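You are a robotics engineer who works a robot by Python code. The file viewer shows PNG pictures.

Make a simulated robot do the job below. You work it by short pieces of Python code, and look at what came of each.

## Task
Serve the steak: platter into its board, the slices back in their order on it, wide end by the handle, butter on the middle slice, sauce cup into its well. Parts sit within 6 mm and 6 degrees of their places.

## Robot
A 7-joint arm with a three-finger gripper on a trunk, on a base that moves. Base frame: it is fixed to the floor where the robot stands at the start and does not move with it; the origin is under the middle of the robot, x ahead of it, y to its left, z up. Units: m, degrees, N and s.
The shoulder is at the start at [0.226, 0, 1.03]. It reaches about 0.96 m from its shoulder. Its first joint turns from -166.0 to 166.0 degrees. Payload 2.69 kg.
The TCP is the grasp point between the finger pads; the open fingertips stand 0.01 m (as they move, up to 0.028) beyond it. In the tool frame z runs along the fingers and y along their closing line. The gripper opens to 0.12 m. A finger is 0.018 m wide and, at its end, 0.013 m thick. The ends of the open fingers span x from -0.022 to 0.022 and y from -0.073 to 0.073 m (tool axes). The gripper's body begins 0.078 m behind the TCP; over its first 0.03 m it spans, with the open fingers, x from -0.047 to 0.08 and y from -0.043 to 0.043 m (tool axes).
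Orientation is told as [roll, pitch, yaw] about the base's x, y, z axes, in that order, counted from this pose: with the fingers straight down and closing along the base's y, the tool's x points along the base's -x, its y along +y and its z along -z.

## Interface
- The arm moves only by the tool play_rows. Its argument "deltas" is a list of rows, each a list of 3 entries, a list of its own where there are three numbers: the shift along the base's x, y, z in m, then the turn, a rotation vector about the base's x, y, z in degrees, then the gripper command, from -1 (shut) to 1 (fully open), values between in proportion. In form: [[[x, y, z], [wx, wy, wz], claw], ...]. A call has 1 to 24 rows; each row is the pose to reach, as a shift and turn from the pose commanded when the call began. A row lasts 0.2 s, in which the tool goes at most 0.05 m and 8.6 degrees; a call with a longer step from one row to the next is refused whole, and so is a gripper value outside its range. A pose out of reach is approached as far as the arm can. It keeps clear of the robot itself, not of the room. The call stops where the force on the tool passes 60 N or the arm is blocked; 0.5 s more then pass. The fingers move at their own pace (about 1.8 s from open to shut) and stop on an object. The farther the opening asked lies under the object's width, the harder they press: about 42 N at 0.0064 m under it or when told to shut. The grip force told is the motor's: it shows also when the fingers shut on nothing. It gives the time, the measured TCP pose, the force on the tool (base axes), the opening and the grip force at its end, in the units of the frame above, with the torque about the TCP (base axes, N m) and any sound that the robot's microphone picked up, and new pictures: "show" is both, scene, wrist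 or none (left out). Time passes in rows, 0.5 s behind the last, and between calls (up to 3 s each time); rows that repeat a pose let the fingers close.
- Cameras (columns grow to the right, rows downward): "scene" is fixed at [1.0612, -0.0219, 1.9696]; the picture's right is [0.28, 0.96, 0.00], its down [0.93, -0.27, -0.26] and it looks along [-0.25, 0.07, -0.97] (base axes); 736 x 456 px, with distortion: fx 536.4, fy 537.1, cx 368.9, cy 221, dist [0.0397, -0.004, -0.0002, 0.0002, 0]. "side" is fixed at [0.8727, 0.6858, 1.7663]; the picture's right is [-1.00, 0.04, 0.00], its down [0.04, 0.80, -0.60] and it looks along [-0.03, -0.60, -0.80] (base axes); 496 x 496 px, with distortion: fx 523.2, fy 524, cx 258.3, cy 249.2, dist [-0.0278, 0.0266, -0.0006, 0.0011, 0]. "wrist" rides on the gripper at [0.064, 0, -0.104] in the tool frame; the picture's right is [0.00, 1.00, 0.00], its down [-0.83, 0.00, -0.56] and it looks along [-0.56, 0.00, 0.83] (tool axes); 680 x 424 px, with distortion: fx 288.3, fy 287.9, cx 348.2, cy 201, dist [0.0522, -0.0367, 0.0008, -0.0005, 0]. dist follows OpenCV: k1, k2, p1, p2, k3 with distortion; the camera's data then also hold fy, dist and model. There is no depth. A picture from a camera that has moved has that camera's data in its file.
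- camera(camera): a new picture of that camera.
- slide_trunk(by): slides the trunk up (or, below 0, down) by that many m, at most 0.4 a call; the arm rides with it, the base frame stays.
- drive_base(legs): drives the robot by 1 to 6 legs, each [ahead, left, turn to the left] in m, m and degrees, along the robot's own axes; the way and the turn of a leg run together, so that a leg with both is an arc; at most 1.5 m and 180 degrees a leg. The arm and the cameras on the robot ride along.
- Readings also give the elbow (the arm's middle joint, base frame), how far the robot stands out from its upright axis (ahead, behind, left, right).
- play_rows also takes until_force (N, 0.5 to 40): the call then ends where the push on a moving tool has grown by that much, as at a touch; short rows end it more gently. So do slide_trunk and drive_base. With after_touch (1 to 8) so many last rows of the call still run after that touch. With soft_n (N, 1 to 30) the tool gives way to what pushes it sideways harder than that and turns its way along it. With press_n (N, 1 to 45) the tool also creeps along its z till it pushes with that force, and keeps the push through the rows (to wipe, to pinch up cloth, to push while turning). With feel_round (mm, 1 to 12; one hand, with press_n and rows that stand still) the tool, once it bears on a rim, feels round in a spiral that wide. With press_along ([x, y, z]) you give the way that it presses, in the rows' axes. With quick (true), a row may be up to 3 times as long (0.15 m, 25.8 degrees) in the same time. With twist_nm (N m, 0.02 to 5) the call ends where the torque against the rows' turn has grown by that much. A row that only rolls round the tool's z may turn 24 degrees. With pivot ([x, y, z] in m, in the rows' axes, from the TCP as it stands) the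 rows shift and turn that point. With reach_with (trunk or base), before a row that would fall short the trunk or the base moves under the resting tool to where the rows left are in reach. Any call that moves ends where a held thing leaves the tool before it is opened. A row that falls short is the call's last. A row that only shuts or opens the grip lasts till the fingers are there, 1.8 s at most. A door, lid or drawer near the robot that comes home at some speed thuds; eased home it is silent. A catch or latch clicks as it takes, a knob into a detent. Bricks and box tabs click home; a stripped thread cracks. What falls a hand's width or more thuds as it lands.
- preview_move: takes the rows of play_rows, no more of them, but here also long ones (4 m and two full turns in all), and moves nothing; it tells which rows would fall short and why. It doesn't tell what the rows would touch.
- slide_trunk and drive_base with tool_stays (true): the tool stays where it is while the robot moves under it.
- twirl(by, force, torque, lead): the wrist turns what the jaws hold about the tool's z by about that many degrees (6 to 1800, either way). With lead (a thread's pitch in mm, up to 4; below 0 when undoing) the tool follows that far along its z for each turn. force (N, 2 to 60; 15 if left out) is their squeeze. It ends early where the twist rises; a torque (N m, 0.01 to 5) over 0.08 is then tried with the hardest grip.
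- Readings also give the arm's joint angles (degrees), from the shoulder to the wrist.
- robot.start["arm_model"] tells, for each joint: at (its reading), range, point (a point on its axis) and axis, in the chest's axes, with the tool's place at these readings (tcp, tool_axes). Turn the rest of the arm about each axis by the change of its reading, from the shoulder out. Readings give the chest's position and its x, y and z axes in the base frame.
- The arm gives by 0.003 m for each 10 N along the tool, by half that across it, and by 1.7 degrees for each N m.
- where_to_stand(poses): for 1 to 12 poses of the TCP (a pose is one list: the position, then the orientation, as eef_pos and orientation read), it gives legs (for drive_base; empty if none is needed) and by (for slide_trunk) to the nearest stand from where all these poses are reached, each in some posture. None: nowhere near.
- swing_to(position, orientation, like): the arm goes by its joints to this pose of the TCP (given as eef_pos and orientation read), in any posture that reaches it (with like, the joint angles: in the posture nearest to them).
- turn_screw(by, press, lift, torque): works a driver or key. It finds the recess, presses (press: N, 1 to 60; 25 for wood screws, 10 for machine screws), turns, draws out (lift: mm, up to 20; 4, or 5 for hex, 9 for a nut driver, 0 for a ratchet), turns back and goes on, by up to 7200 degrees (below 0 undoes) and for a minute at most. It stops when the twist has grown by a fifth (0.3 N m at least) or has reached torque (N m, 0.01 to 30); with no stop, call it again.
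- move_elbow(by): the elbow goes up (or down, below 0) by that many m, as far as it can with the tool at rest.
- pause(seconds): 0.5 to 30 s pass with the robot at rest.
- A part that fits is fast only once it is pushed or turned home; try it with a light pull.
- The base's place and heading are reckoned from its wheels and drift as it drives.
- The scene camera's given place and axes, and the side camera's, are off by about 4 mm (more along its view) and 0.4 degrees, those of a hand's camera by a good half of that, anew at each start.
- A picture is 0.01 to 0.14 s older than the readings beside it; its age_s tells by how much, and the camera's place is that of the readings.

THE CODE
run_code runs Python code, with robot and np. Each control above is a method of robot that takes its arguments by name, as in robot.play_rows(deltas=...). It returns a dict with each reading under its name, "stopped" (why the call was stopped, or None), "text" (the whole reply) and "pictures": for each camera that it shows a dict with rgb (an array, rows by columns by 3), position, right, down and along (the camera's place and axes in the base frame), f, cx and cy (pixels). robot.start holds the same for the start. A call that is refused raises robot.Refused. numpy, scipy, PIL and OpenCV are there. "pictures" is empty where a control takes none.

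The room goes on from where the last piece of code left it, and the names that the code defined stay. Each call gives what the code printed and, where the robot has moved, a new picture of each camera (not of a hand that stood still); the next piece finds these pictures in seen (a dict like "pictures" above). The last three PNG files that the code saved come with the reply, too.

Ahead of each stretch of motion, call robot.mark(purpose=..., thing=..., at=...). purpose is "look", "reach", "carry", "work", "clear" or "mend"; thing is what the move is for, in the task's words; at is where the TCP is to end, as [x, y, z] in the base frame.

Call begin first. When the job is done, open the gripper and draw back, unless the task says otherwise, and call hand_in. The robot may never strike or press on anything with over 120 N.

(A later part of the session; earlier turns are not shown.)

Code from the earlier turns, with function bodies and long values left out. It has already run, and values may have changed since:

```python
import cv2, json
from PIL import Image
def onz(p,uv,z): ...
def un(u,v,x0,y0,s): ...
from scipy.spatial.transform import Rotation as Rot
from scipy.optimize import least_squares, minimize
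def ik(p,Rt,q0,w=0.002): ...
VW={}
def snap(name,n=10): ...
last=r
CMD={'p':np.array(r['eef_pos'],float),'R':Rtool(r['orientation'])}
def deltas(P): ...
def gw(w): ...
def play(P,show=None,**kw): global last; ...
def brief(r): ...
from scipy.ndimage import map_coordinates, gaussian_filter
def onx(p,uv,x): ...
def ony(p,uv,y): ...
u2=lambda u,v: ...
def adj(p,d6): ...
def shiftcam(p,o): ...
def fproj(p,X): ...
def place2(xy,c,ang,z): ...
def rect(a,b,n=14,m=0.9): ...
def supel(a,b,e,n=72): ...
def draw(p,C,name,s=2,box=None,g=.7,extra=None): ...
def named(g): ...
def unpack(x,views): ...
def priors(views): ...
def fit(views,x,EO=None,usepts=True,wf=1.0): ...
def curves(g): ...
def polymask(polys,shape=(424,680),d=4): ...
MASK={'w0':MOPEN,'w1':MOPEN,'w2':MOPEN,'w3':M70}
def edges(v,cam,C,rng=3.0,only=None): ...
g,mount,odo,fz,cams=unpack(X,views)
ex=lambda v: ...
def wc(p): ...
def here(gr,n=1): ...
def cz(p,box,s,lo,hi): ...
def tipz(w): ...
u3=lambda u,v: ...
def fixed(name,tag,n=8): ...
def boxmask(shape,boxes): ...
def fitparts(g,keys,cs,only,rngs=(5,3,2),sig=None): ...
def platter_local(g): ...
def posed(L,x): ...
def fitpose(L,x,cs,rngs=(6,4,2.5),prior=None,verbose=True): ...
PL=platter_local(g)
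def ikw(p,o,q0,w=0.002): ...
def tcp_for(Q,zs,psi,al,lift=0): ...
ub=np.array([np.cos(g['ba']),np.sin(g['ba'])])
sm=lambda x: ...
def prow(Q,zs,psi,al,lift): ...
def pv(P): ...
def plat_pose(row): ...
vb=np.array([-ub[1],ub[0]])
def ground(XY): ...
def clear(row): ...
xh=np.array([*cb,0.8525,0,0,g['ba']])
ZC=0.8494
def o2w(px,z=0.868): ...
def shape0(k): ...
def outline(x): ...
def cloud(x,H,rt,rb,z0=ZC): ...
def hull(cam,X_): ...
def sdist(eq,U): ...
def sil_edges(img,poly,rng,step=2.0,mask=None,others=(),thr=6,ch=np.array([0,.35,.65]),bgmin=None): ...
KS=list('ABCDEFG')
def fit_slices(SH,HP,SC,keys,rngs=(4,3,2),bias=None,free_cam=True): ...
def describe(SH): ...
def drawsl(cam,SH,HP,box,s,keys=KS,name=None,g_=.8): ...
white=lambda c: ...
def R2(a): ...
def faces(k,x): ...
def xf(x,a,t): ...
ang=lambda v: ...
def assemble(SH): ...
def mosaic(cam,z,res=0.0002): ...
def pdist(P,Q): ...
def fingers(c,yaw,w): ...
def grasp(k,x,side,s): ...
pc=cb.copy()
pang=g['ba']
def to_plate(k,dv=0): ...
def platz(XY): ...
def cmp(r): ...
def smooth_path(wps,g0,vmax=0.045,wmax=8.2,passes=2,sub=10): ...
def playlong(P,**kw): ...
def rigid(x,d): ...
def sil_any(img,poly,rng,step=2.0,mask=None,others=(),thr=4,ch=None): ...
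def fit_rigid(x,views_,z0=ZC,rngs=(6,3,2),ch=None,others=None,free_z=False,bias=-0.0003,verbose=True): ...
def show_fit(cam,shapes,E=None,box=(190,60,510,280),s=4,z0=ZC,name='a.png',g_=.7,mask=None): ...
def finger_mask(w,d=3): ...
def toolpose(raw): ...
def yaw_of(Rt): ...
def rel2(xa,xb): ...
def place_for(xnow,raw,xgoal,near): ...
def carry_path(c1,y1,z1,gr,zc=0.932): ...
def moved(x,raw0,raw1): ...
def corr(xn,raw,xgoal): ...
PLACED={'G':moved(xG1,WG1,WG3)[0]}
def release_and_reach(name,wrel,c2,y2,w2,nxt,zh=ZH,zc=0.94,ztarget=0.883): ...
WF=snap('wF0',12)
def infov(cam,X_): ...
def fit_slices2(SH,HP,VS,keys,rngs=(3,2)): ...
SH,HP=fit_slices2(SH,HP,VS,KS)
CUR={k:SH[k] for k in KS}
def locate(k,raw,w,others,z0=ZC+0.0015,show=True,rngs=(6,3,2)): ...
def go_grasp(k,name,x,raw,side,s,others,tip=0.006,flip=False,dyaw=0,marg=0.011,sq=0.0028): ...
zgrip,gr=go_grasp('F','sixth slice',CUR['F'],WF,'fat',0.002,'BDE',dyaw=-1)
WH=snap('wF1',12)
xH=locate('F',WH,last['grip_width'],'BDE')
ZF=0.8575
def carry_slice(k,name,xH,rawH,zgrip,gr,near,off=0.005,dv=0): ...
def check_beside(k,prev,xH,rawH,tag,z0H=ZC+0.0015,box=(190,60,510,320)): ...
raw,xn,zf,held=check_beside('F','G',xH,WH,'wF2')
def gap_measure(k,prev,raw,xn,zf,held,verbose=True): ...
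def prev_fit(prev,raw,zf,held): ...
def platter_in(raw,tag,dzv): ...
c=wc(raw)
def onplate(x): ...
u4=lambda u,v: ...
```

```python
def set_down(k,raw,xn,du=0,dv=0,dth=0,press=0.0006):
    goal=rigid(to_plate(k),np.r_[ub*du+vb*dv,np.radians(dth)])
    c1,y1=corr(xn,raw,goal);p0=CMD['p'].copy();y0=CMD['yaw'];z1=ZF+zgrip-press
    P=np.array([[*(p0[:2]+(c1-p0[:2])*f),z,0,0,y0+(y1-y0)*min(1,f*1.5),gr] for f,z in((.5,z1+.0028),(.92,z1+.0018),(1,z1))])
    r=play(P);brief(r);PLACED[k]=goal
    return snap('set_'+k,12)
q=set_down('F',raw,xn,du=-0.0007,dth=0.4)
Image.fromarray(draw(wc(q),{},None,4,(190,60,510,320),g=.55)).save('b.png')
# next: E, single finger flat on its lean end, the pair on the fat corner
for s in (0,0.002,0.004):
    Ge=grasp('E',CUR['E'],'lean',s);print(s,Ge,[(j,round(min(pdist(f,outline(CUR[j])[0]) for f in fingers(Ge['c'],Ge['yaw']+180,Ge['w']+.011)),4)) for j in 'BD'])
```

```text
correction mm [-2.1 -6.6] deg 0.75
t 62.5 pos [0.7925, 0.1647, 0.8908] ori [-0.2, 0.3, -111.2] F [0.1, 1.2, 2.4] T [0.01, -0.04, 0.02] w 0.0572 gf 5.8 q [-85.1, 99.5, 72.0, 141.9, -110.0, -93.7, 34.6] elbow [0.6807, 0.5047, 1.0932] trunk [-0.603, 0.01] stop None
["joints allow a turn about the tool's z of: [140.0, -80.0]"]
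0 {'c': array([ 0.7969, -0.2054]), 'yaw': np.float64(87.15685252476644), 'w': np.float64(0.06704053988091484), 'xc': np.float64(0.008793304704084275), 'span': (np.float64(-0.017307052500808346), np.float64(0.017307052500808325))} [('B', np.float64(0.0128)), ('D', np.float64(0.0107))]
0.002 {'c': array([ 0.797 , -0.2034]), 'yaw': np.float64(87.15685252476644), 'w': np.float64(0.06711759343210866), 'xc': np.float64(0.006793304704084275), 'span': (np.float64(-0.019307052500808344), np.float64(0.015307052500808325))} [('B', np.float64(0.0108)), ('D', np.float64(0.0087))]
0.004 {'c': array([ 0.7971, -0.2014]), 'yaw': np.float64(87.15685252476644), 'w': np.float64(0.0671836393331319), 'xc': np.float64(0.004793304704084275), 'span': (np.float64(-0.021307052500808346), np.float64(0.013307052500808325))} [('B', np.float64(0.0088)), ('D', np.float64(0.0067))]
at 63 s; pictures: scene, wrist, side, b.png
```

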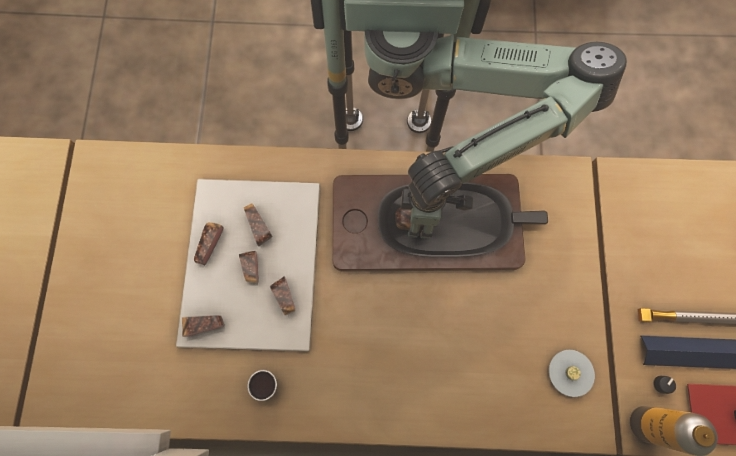

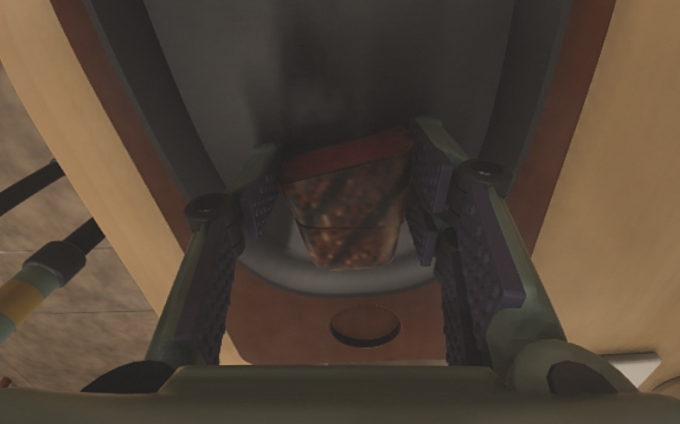

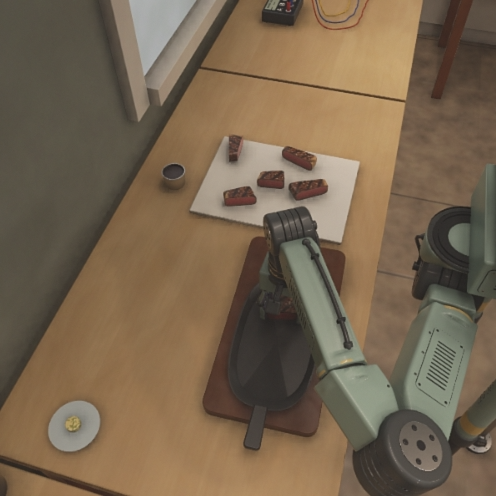

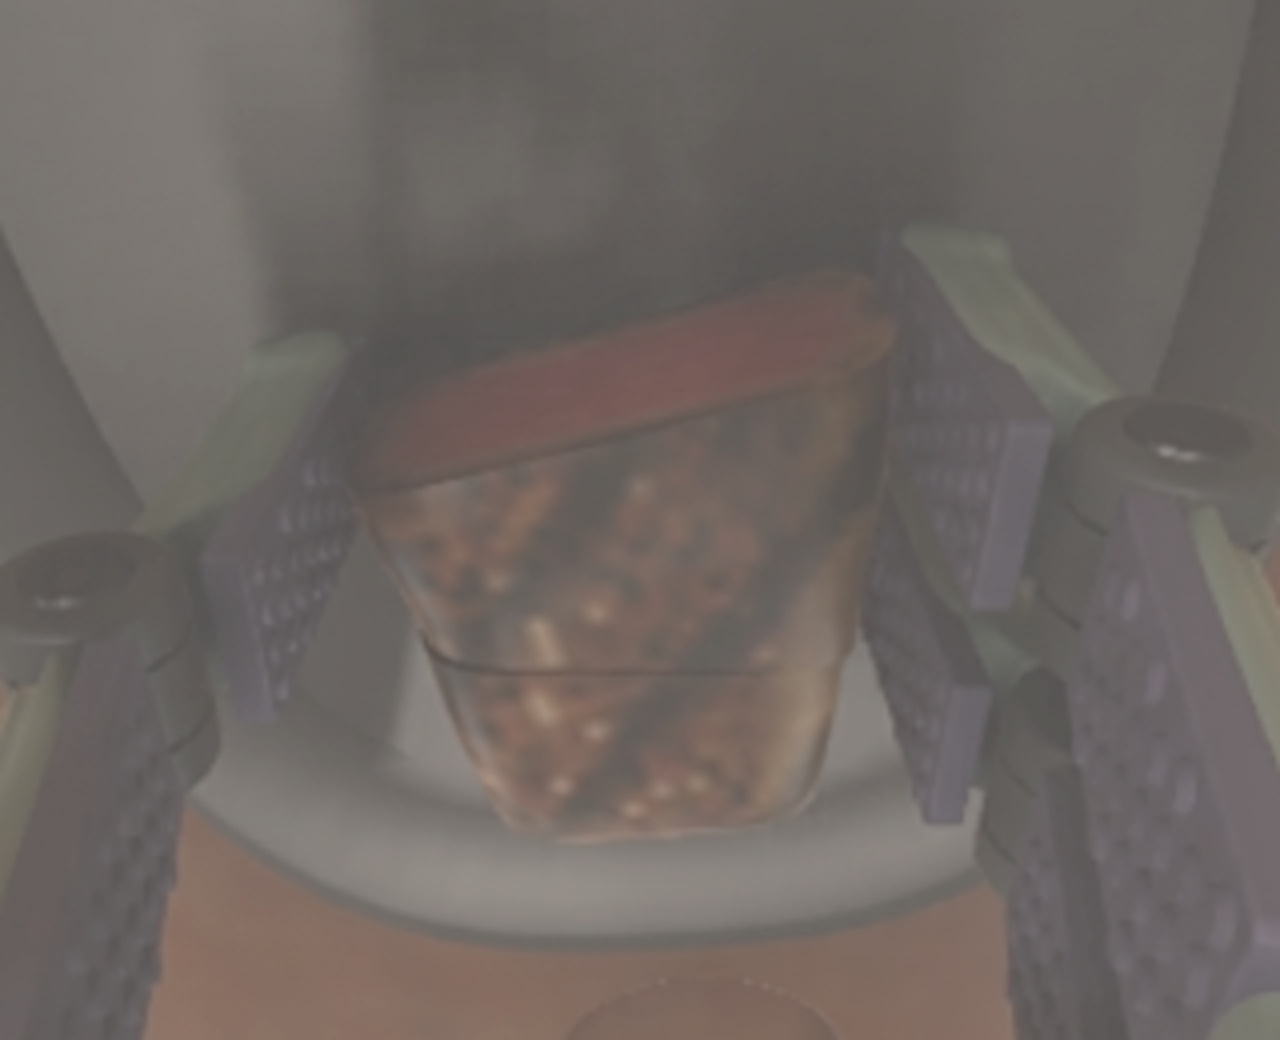

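```python
Ge=grasp('E',CUR['E'],'lean',0.0022)
q=release_and_reach('sixth slice',0.068,Ge['c'],Ge['yaw']-180,Ge['w']+0.014,'fifth slice')
WE=snap('wE0',12)
show_fit(wc(WE),[CUR[j] for j in 'ABCDE' if infov(wc(WE),cloud(CUR[j],*HP))],box=(0,0,680,424),s=2,z0=ZC+.0015,name='c.png')
xE=locate('E',WE,last['grip_width'],'BCD')
show_fit(wc(q),[PLACED['G'],PLACED['F']],z0=0.859,name='b.png',g_=.55);
```

```text
10 every row is in reach
t 66.4 pos [0.7961, -0.2013, 0.9278] ori [-0.1, 0.3, -92.7] F [-0.5, -0.3, -1.3] T [-0.04, -0.01, 0.02] w 0.0801 gf 0.2 q [-17.3, 107.9, 84.0, 102.4, -108.9, -92.0, -11.4] elbow [0.8536, 0.1539, 1.1375] trunk [-0.603, 0.01] stop None
["joints allow a turn about the tool's z of: [180.0, -160.0]"]
meas-cmd mm [-0.9  1.9  0.8] deg [0.3  0.09 0.14]
shift mm [ 0.2  2.  -0. ] deg 0.2 n [170] rms px 0.28
at 66 s; pictures: scene, wrist, side, c.png, a.png, b.png
```

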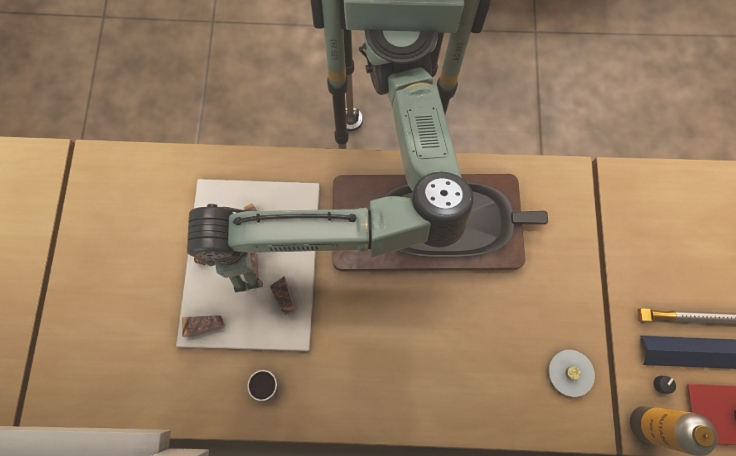

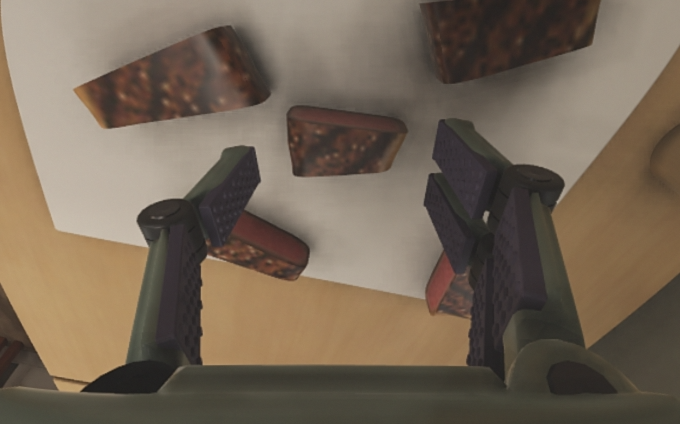

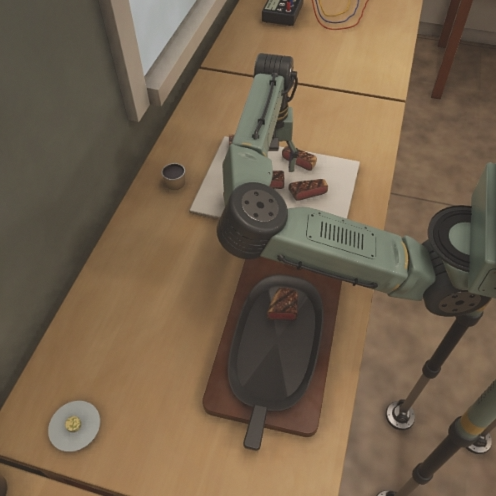

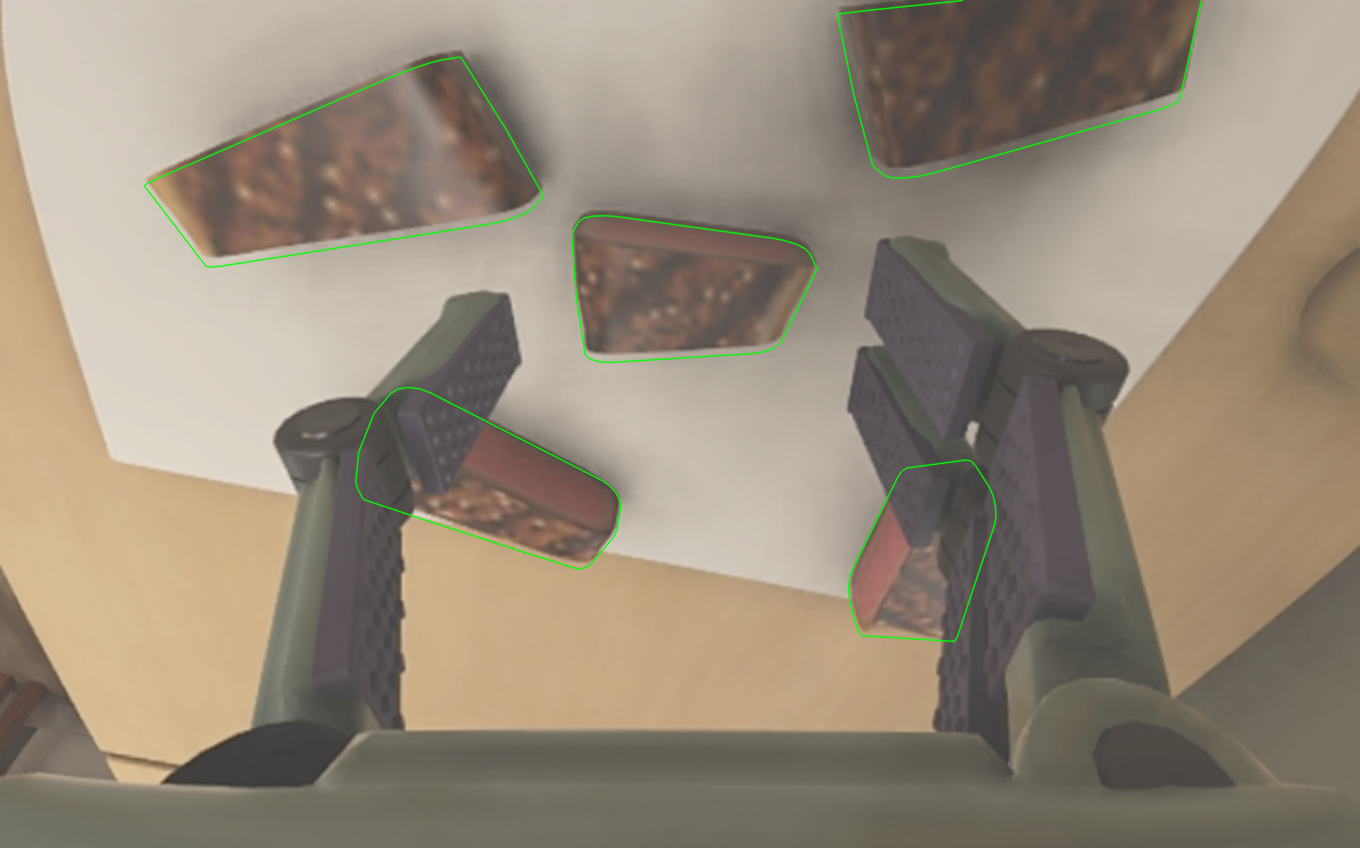

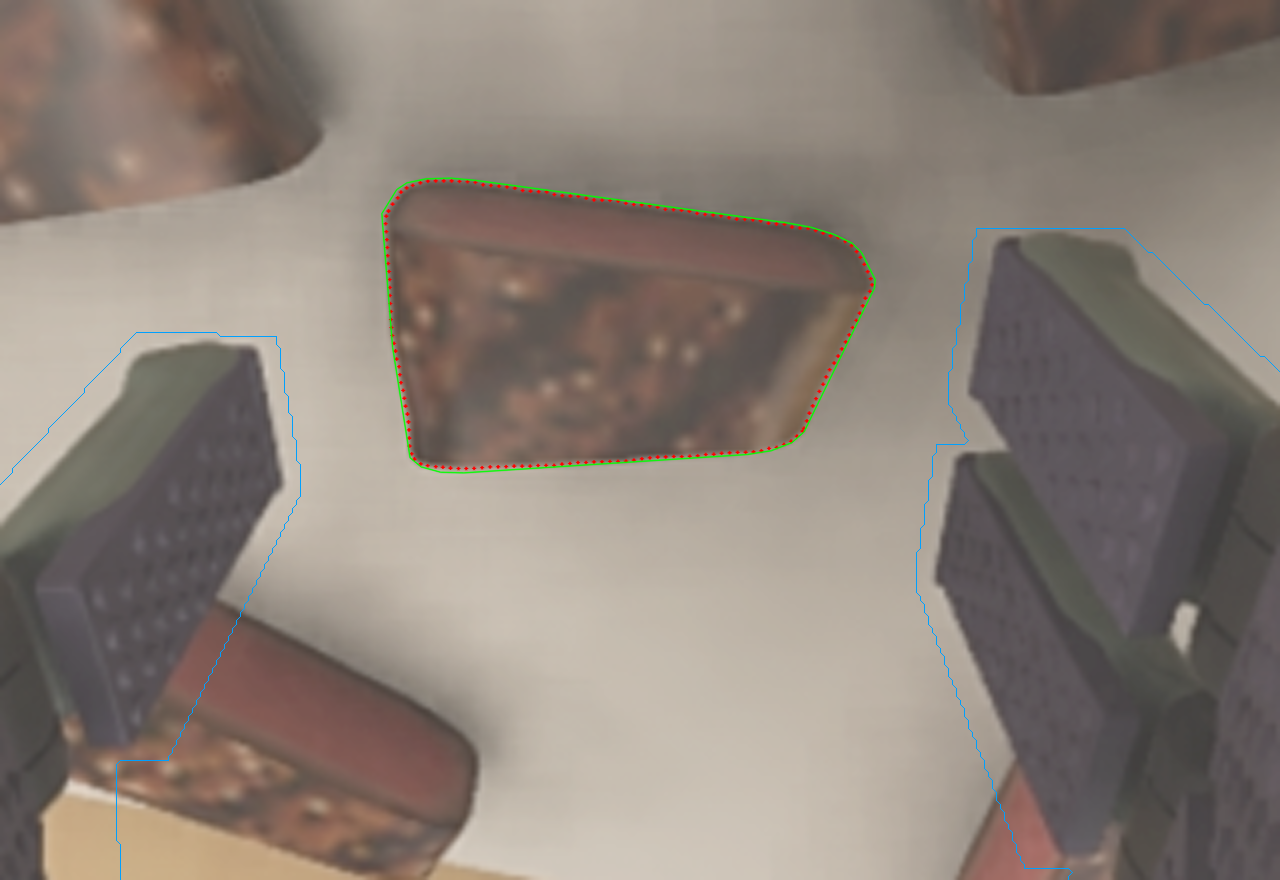

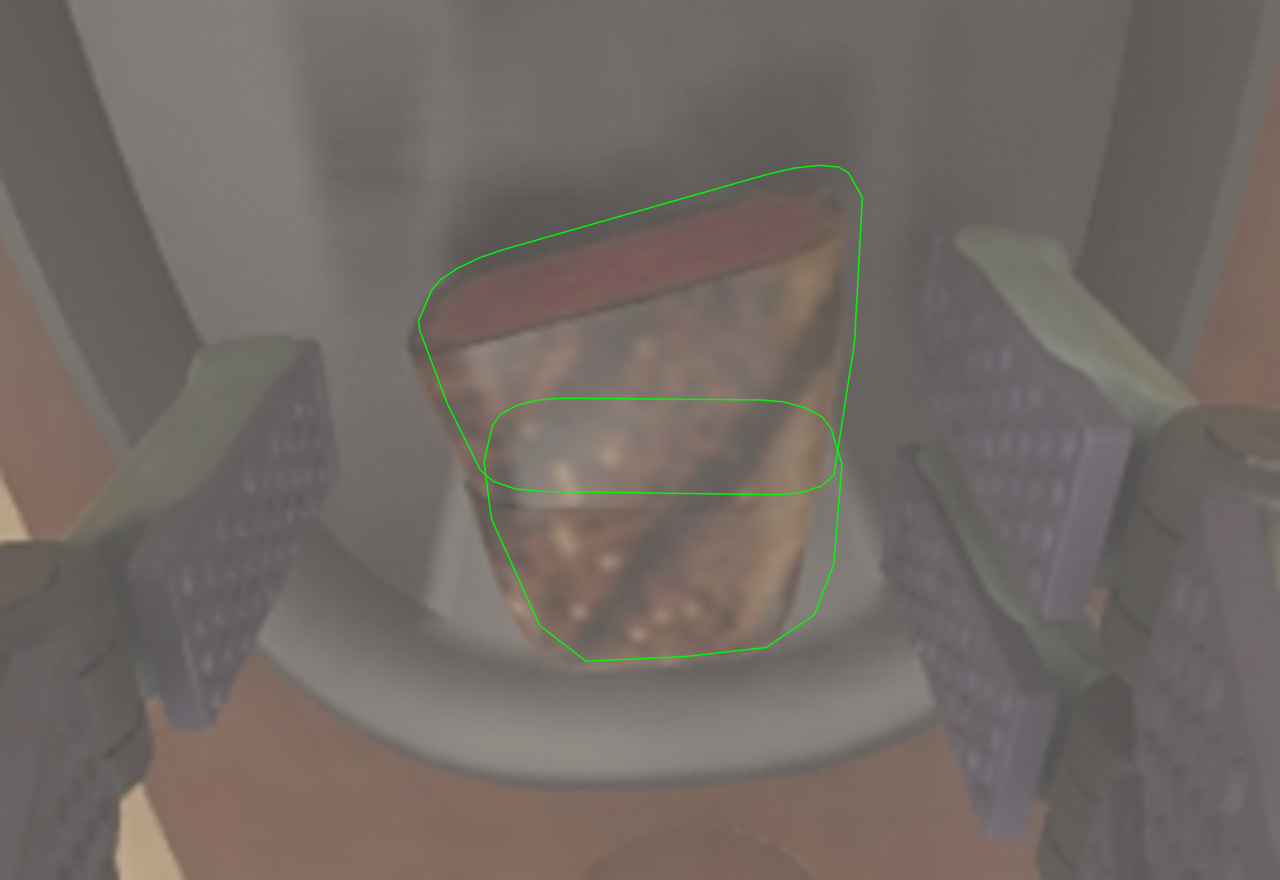

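```python
CUR['E']=xE
zgrip,gr=go_grasp('E','fifth slice',xE,WE,'lean',0.0022,'BD',flip=True,sq=0.0034)
WH=snap('wE1',12);xH=locate('E',WH,last['grip_width'],'BCD')
def reg_platter(raw,w,dz0=0.002,show=None):
    """camera moved so that the platter's rim fits the model"""
    c0=wc(raw);m=finger_mask(w,4);img=gaussian_filter(raw['f32'],(.7,.7,0))@np.array([1,-.3,-.7])
    P,N=posed({'rim':PL['rim']},xh)['rim'];d=np.array([0,0,-dz0,0])
    def cm(d):
        c=dict(c0);Rz=Rot.from_euler('z',d[3]).as_matrix();c['position']=c0['position']+d[:3]
        for k in('right','down','along'):c[k]=Rz@c0[k]
        return c
    for rng in (7,4,2.5):
        c=cm(d);cc=(P-c['position'])@np.array([c['right'],c['down'],c['along']]).T;ok=(cc[:,2]>.03)&((cc[:,0]**2+cc[:,1]**2)/cc[:,2]**2<1.6)
        idx=[];U=[];NR=[];ss=np.arange(-rng,rng+.01,.25)
        for i in np.where(ok)[0]:
            u=fproj(c,P[i][None])[0]
            if not(6<u[0]<673 and 6<u[1]<417) or m[int(u[1]),int(u[0])]:continue
            t=fproj(c,(P[i]+.001*np.array([-N[i,1],N[i,0],0]))[None])[0]-u;n=np.array([t[1],-t[0]])/np.linalg.norm(t);n*=np.sign(n@(fproj(c,(P[i]+.001*N[i])[None])[0]-u))
            q=u+ss[:,None]*n;f=lambda q:map_coordinates(img,[q[:,1],q[:,0]],order=1);pr=f(q+.7*n)-f(q-.7*n);j=np.argmax(pr)
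            if j in(0,len(ss)-1) or pr[j]<2.5 or f((q[j]-3*n)[None])[0]>14:continue
            wv=np.clip(pr-.6*pr[j],0,None);idx.append(i);U.append(u+n*(wv@ss/wv.sum()));NR.append(n)
        U=np.array(U);NR=np.array(NR)
        s=least_squares(lambda d:np.r_[((fproj(cm(d),P[idx])-U)*NR).sum(1)/.6,(d-[0,0,-dz0,0])/[.002,.002,.002,.005]],d,x_scale=.001,loss='soft_l1');d=s.x
    print('view shift on platter mm',np.round(np.r_[d[:2]@R2(pang),d[2]]*1e3,1),'deg',round(np.degrees(d[3]),2),'n',len(idx),'rms',round(np.sqrt(np.mean(s.fun[:-4]**2))*.6,2))
    return cm(d),d
for tag,w in (('wG2',.033),('rel_narrow end slice',.043),('wF2',.057),('set_F',.057),('rel_sixth slice',.068)):
    print(tag,end=' ');c,d=reg_platter(VW[tag],w)
show_fit(c,[to_plate('G'),to_plate('F')],z0=0.8565,name='b.png',g_=.55);
```

```text
grasp {'c': array([ 0.7972, -0.2012]), 'yaw': np.float64(87.3156), 'w': np.float64(0.0671), 'xc': np.float64(0.0066), 'span': array([-0.0195,  0.0151])} move mm [1.3 0.4] deg 0.1 [('B', np.float64(0.0088)), ('D', np.float64(0.0064))]
t 68.3 pos [0.7983, -0.2033, 0.8804] ori [-0.1, 0.2, -92.7] F [0.2, 0.9, 0.1] T [-0.02, -0.03, 0.02] w 0.0658 gf 7.4 q [-17.3, 104.5, 88.0, 104.6, -104.6, -88.4, -12.3] elbow [0.8606, 0.1549, 1.1161] trunk [-0.603, 0.01] stop None
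['mean force: [0.14, -0.11, -0.25]', "joints allow a turn about the tool's z of: [180.0, -160.0]"]
meas-cmd mm [ 0.  -0.5 -0.9] deg [0.2  0.09 0.01]
shift mm [ 1.3 -1.6  0. ] deg -0.2 n [153] rms px 0.64
wG2 view shift on platter mm [-0.3 -0.3 -2.7] deg 0.23 n 43 rms 0.29
rel_narrow end slice view shift on platter mm [ 0.   0.5 -3.3] deg 0.24 n 47 rms 0.4
wF2 view shift on platter mm [-0.9  0.1 -4.1] deg -0.09 n 50 rms 0.1
set_F view shift on platter mm [ 1.  -1.  -4.2] deg -0.07 n 49 rms 0.11
rel_sixth slice view shift on platter mm [ 1.  -2.5 -3.6] deg 0.06 n 52 rms 0.11
at 68 s; pictures: scene, wrist, side, a.png, b.png
```

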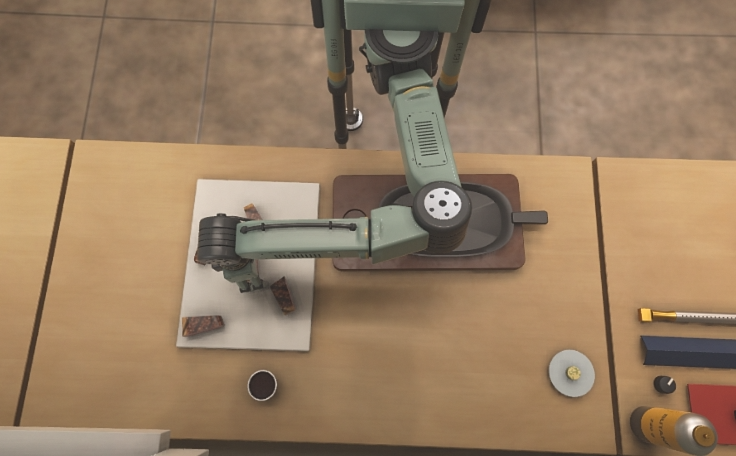

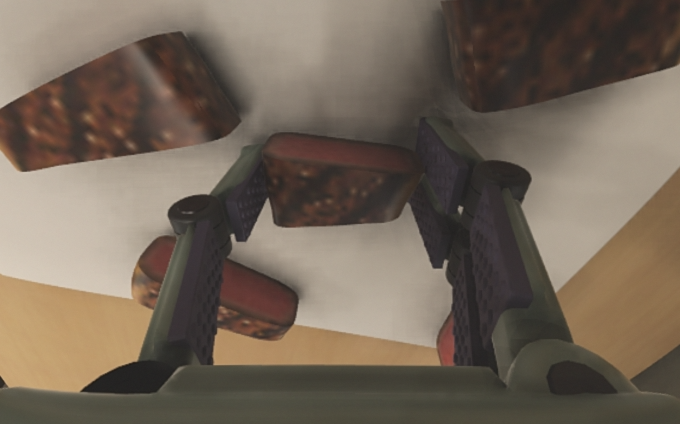

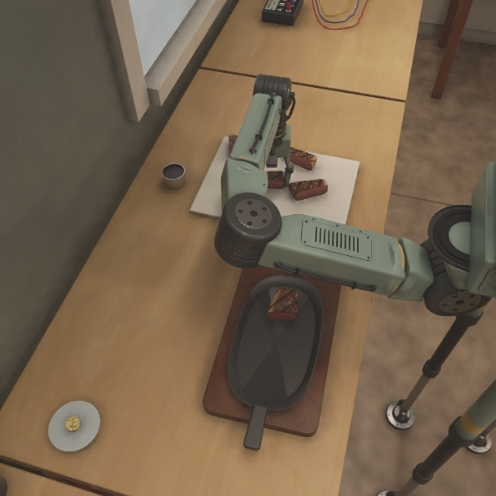

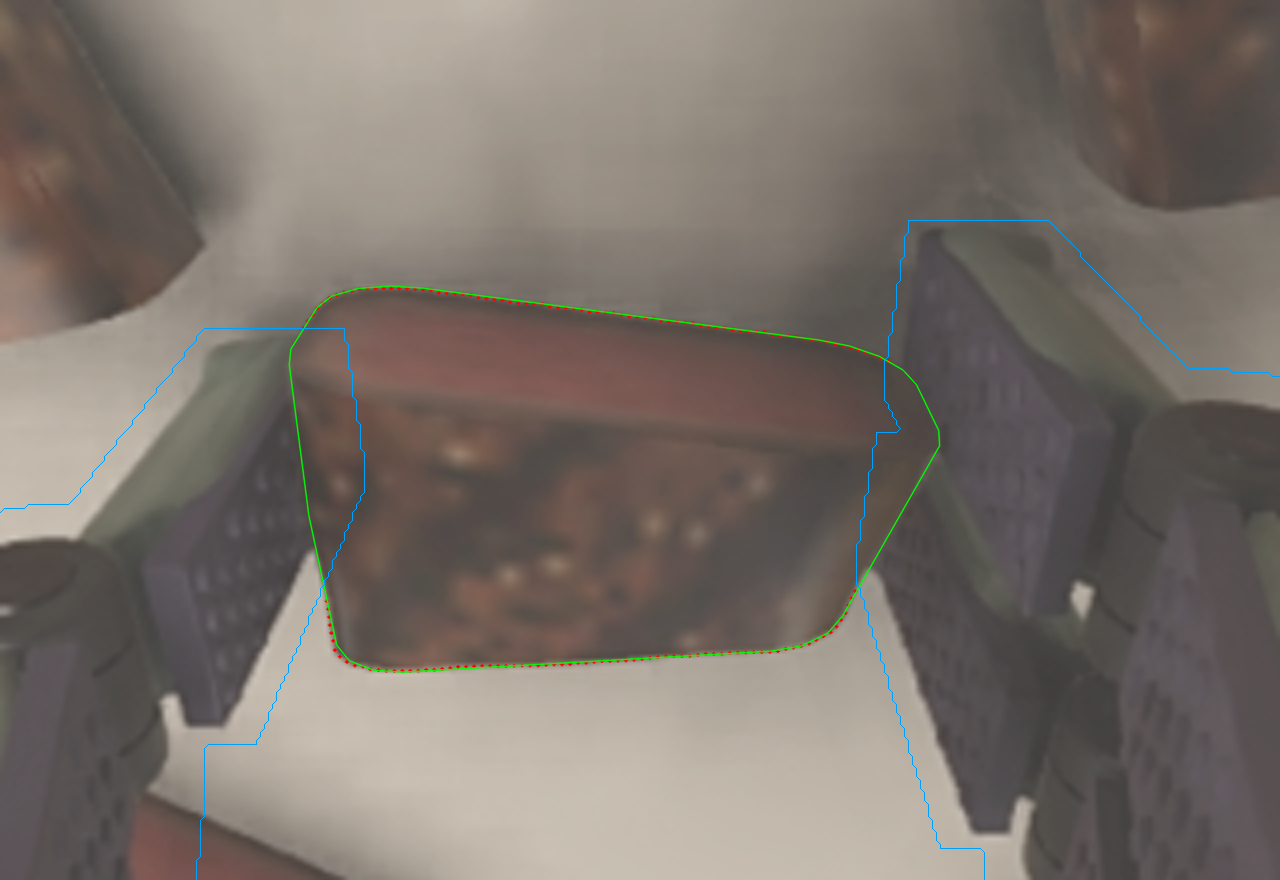

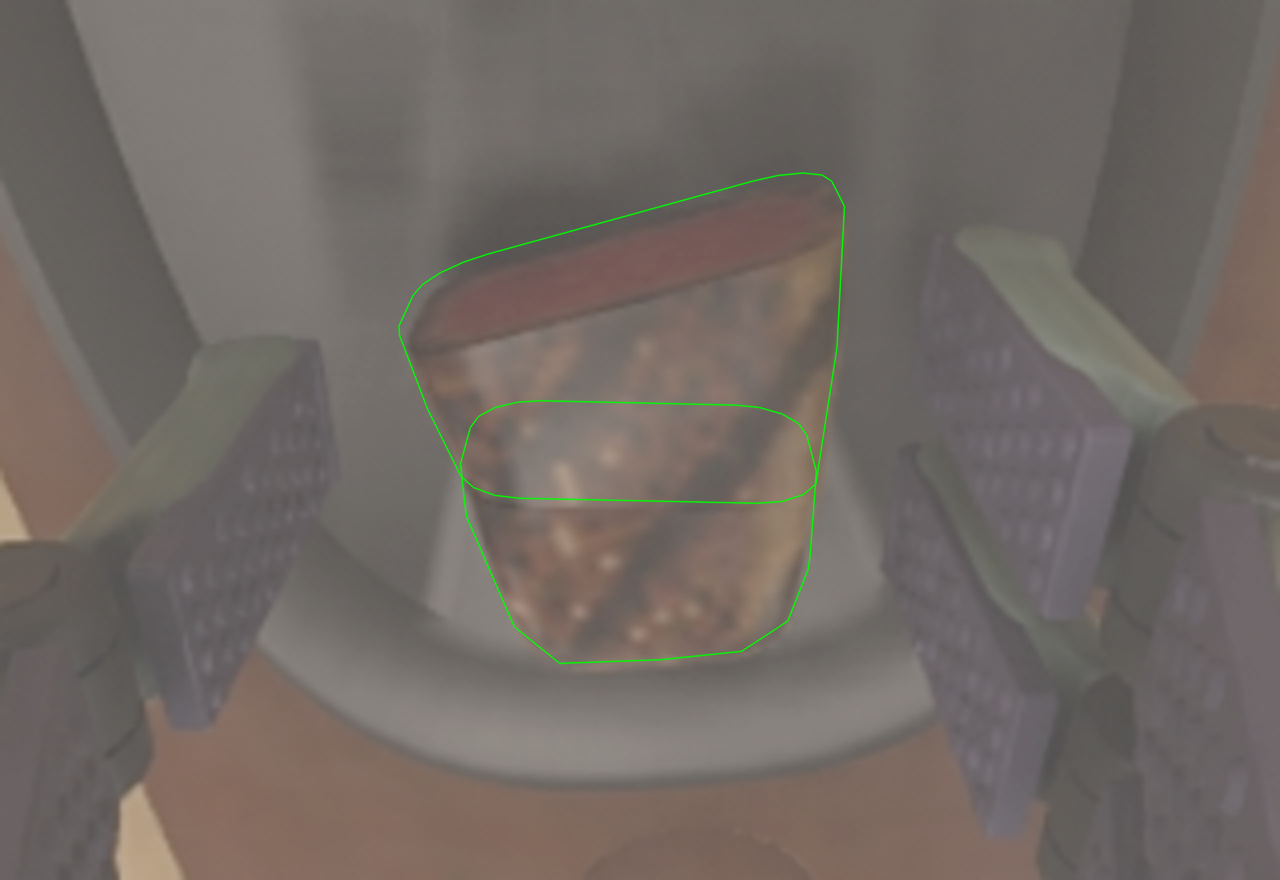

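```python
def check_beside(k,prev,xH,rawH,tag,z0H=ZC+0.0015,box=(190,60,510,320)):
    raw=snap(tag,20);_,d=reg_platter(raw,last['grip_width'],0.0035);raw=dict(raw);Rz=Rot.from_euler('z',d[3]).as_matrix()
    raw['position']=raw['position']+np.r_[d[:2],0]
    for a in('right','down','along'):raw[a]=Rz@raw[a]
    c=wc(raw);xn,dz=moved(xH,rawH,raw)
    held=cloud(xn,*HP,z0H+dz);zf=z0H+dz-(CMD['p'][2]-ZF-zgrip+0.0003)
    im=show_fit(c,[held]+[to_plate(j) for j in prev],z0=zf,box=box,name='a.png',g_=.55)
    print('held vs goal (platter axes, mm)',np.round((onplate(xn)-onplate(to_plate(k))).mean(0)*1e3,1),'deg',round(np.degrees(rel2(to_plate(k),xn)[0]),2))
    gap_measure(k,prev,raw,xn,zf,held)
    return raw,xn,zf,held
carry_slice('E','fifth slice',xH,WH,zgrip,gr,-100)
raw,xn,zf,held=check_beside('E','F',xH,WH,'wE2')
```

```text
15 -99.97336761758257 every row is in reach
t 71.6 pos [0.804, 0.1979, 0.894] ori [-0.1, 0.1, -100.0] F [0.2, -0.2, 0.2] T [-0.02, 0.0, -0.01] w 0.0658 gf 7.3 q [-89.9, 95.8, 71.9, 140.4, -107.7, -96.9, 29.7] elbow [0.6515, 0.5212, 1.0762] trunk [-0.603, 0.01] stop None
["joints allow a turn about the tool's z of: [140.0, -100.0]"]
meas-cmd mm [0.1 0.6 1.6] deg [ 0.12  0.08 -0.03]
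view shift on platter mm [-0.1 -0.6 -1.9] deg 0.01 n 56 rms 0.12
held vs goal (platter axes, mm) [ 5.3 -1. ] deg -0.05
held edge [ 0.1 -2.9 -0.   0.2  0.3 -1.7  0.1 -0.  -0.  -0.1 -0.1] 
prev edge [ 6.8  9.6  6.7  6.8  6.9 11.2  6.8  6.4  6.4  6.2  6.4] gap 6.6 mm, opens towards fat by -1.0 deg
at 72 s; pictures: scene, wrist, side, a.png
```

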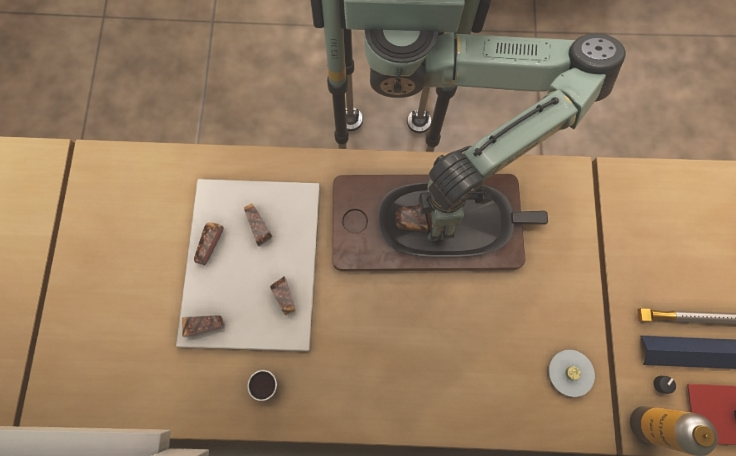

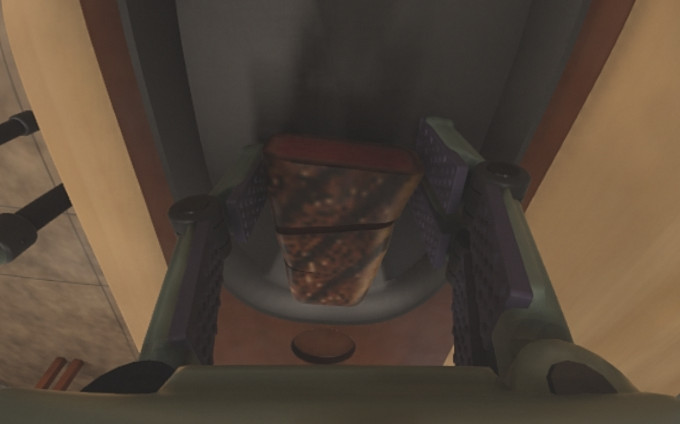

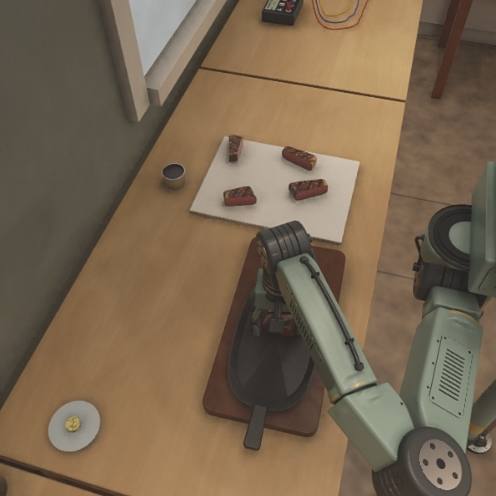

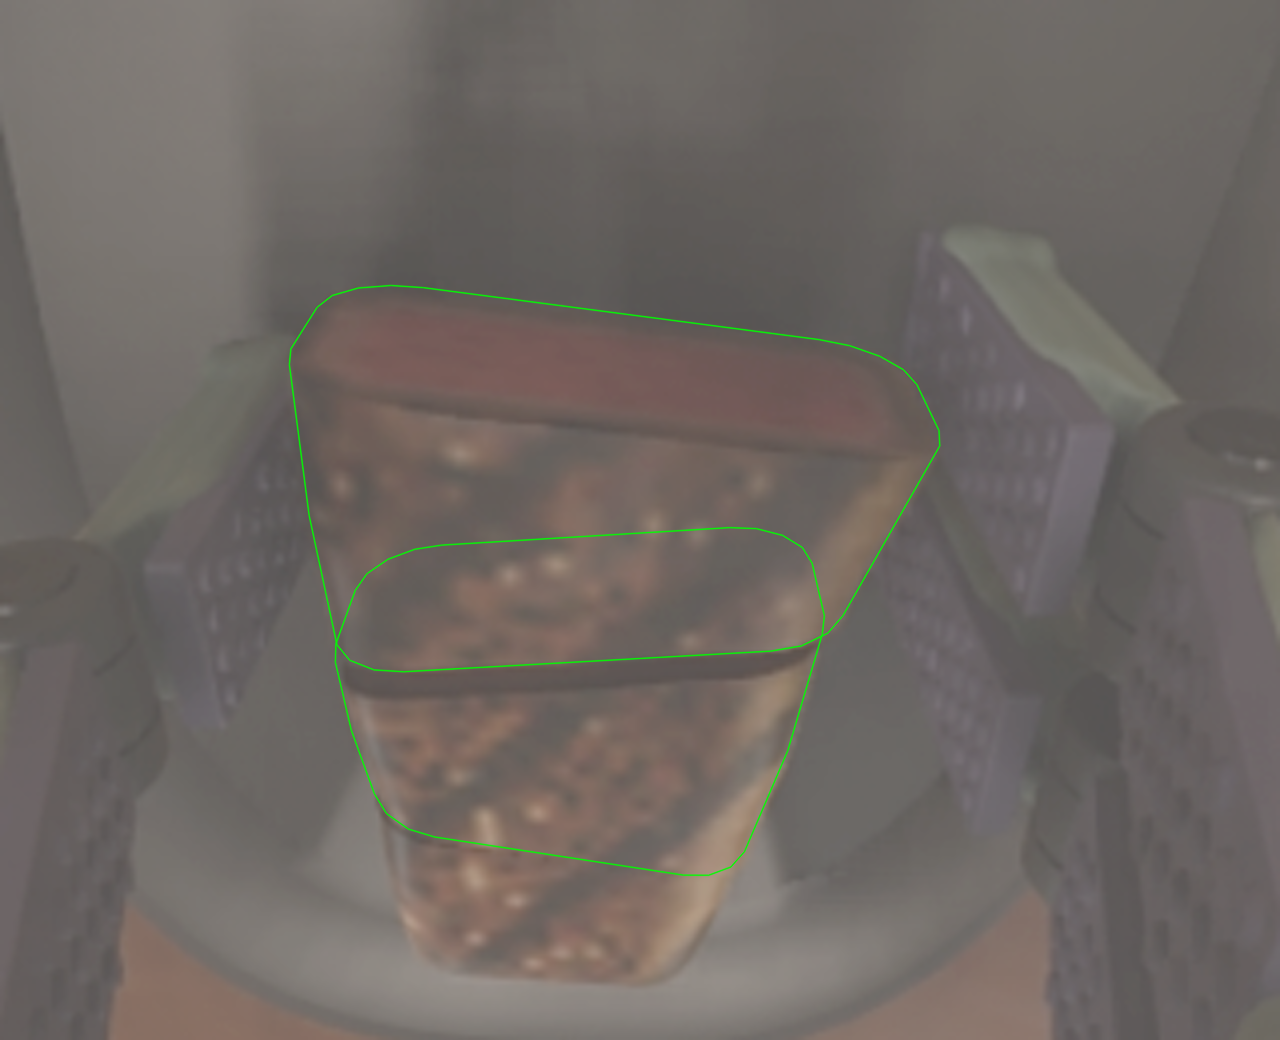

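```python
q=set_down('E',raw,xn,du=-0.0005,dv=-0.0003,dth=0.5)
Image.fromarray(draw(wc(q),{},None,4,(190,60,510,320),g=.55)).save('b.png')
assert abs(last['force'][2])<8 and last['grip_width']>0.064
Gd=grasp('D',CUR['D'],'lean',-0.0095);print(Gd)
q=release_and_reach('fifth slice',0.076,Gd['c'],Gd['yaw']+180,Gd['w']+0.014,'middle slice')
WD=snap('wD0',12)
xD=locate('D',WD,last['grip_width'],'BCA')
c,d=reg_platter(q,.076,.0035);show_fit(c,[to_plate(j) for j in 'GFE'],z0=0.8565,name='c.png',g_=.55);
```

```text
correction mm [-2.2 -5.3] deg 0.55
t 72.5 pos [0.8024, 0.1909, 0.8868] ori [0.0, 0.1, -99.5] F [-0.1, 0.2, 0.5] T [0.01, 0.02, -0.01] w 0.0658 gf 6.9 q [-89.2, 95.8, 72.4, 141.1, -107.2, -96.4, 27.9] elbow [0.6561, 0.5195, 1.0748] trunk [-0.603, 0.01] stop None
["joints allow a turn about the tool's z of: [150.0, -100.0]"]
{'c': array([ 0.8763, -0.1545]), 'yaw': np.float64(-249.48759495199744), 'w': np.float64(0.07195821195400293), 'xc': np.float64(0.004974643559206747), 'span': (np.float64(-0.00865857440457689), np.float64(0.027658574404576898))}
10 every row is in reach
t 76.8 pos [0.8772, -0.1545, 0.931] ori [0.2, 0.2, -69.5] F [0.9, 0.3, 0.0] T [-0.01, -0.04, -0.01] w 0.0856 gf 0.1 q [-25.8, 108.1, 85.1, 98.4, -108.6, -92.3, -22.0] elbow [0.8532, 0.2044, 1.1401] trunk [-0.603, 0.01] stop None
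["joints allow a turn about the tool's z of: [190.0, -150.0]"]
meas-cmd mm [ 0.9 -0.   4. ] deg [ 0.26 -0.12 -0.01]
shift mm [-0.2  1.2  0. ] deg 0.3 n [185] rms px 0.47
view shift on platter mm [ 1.4 -2.  -3.4] deg 0.03 n 61 rms 0.12
at 77 s; pictures: scene, wrist, side, b.png, a.png, c.png
```

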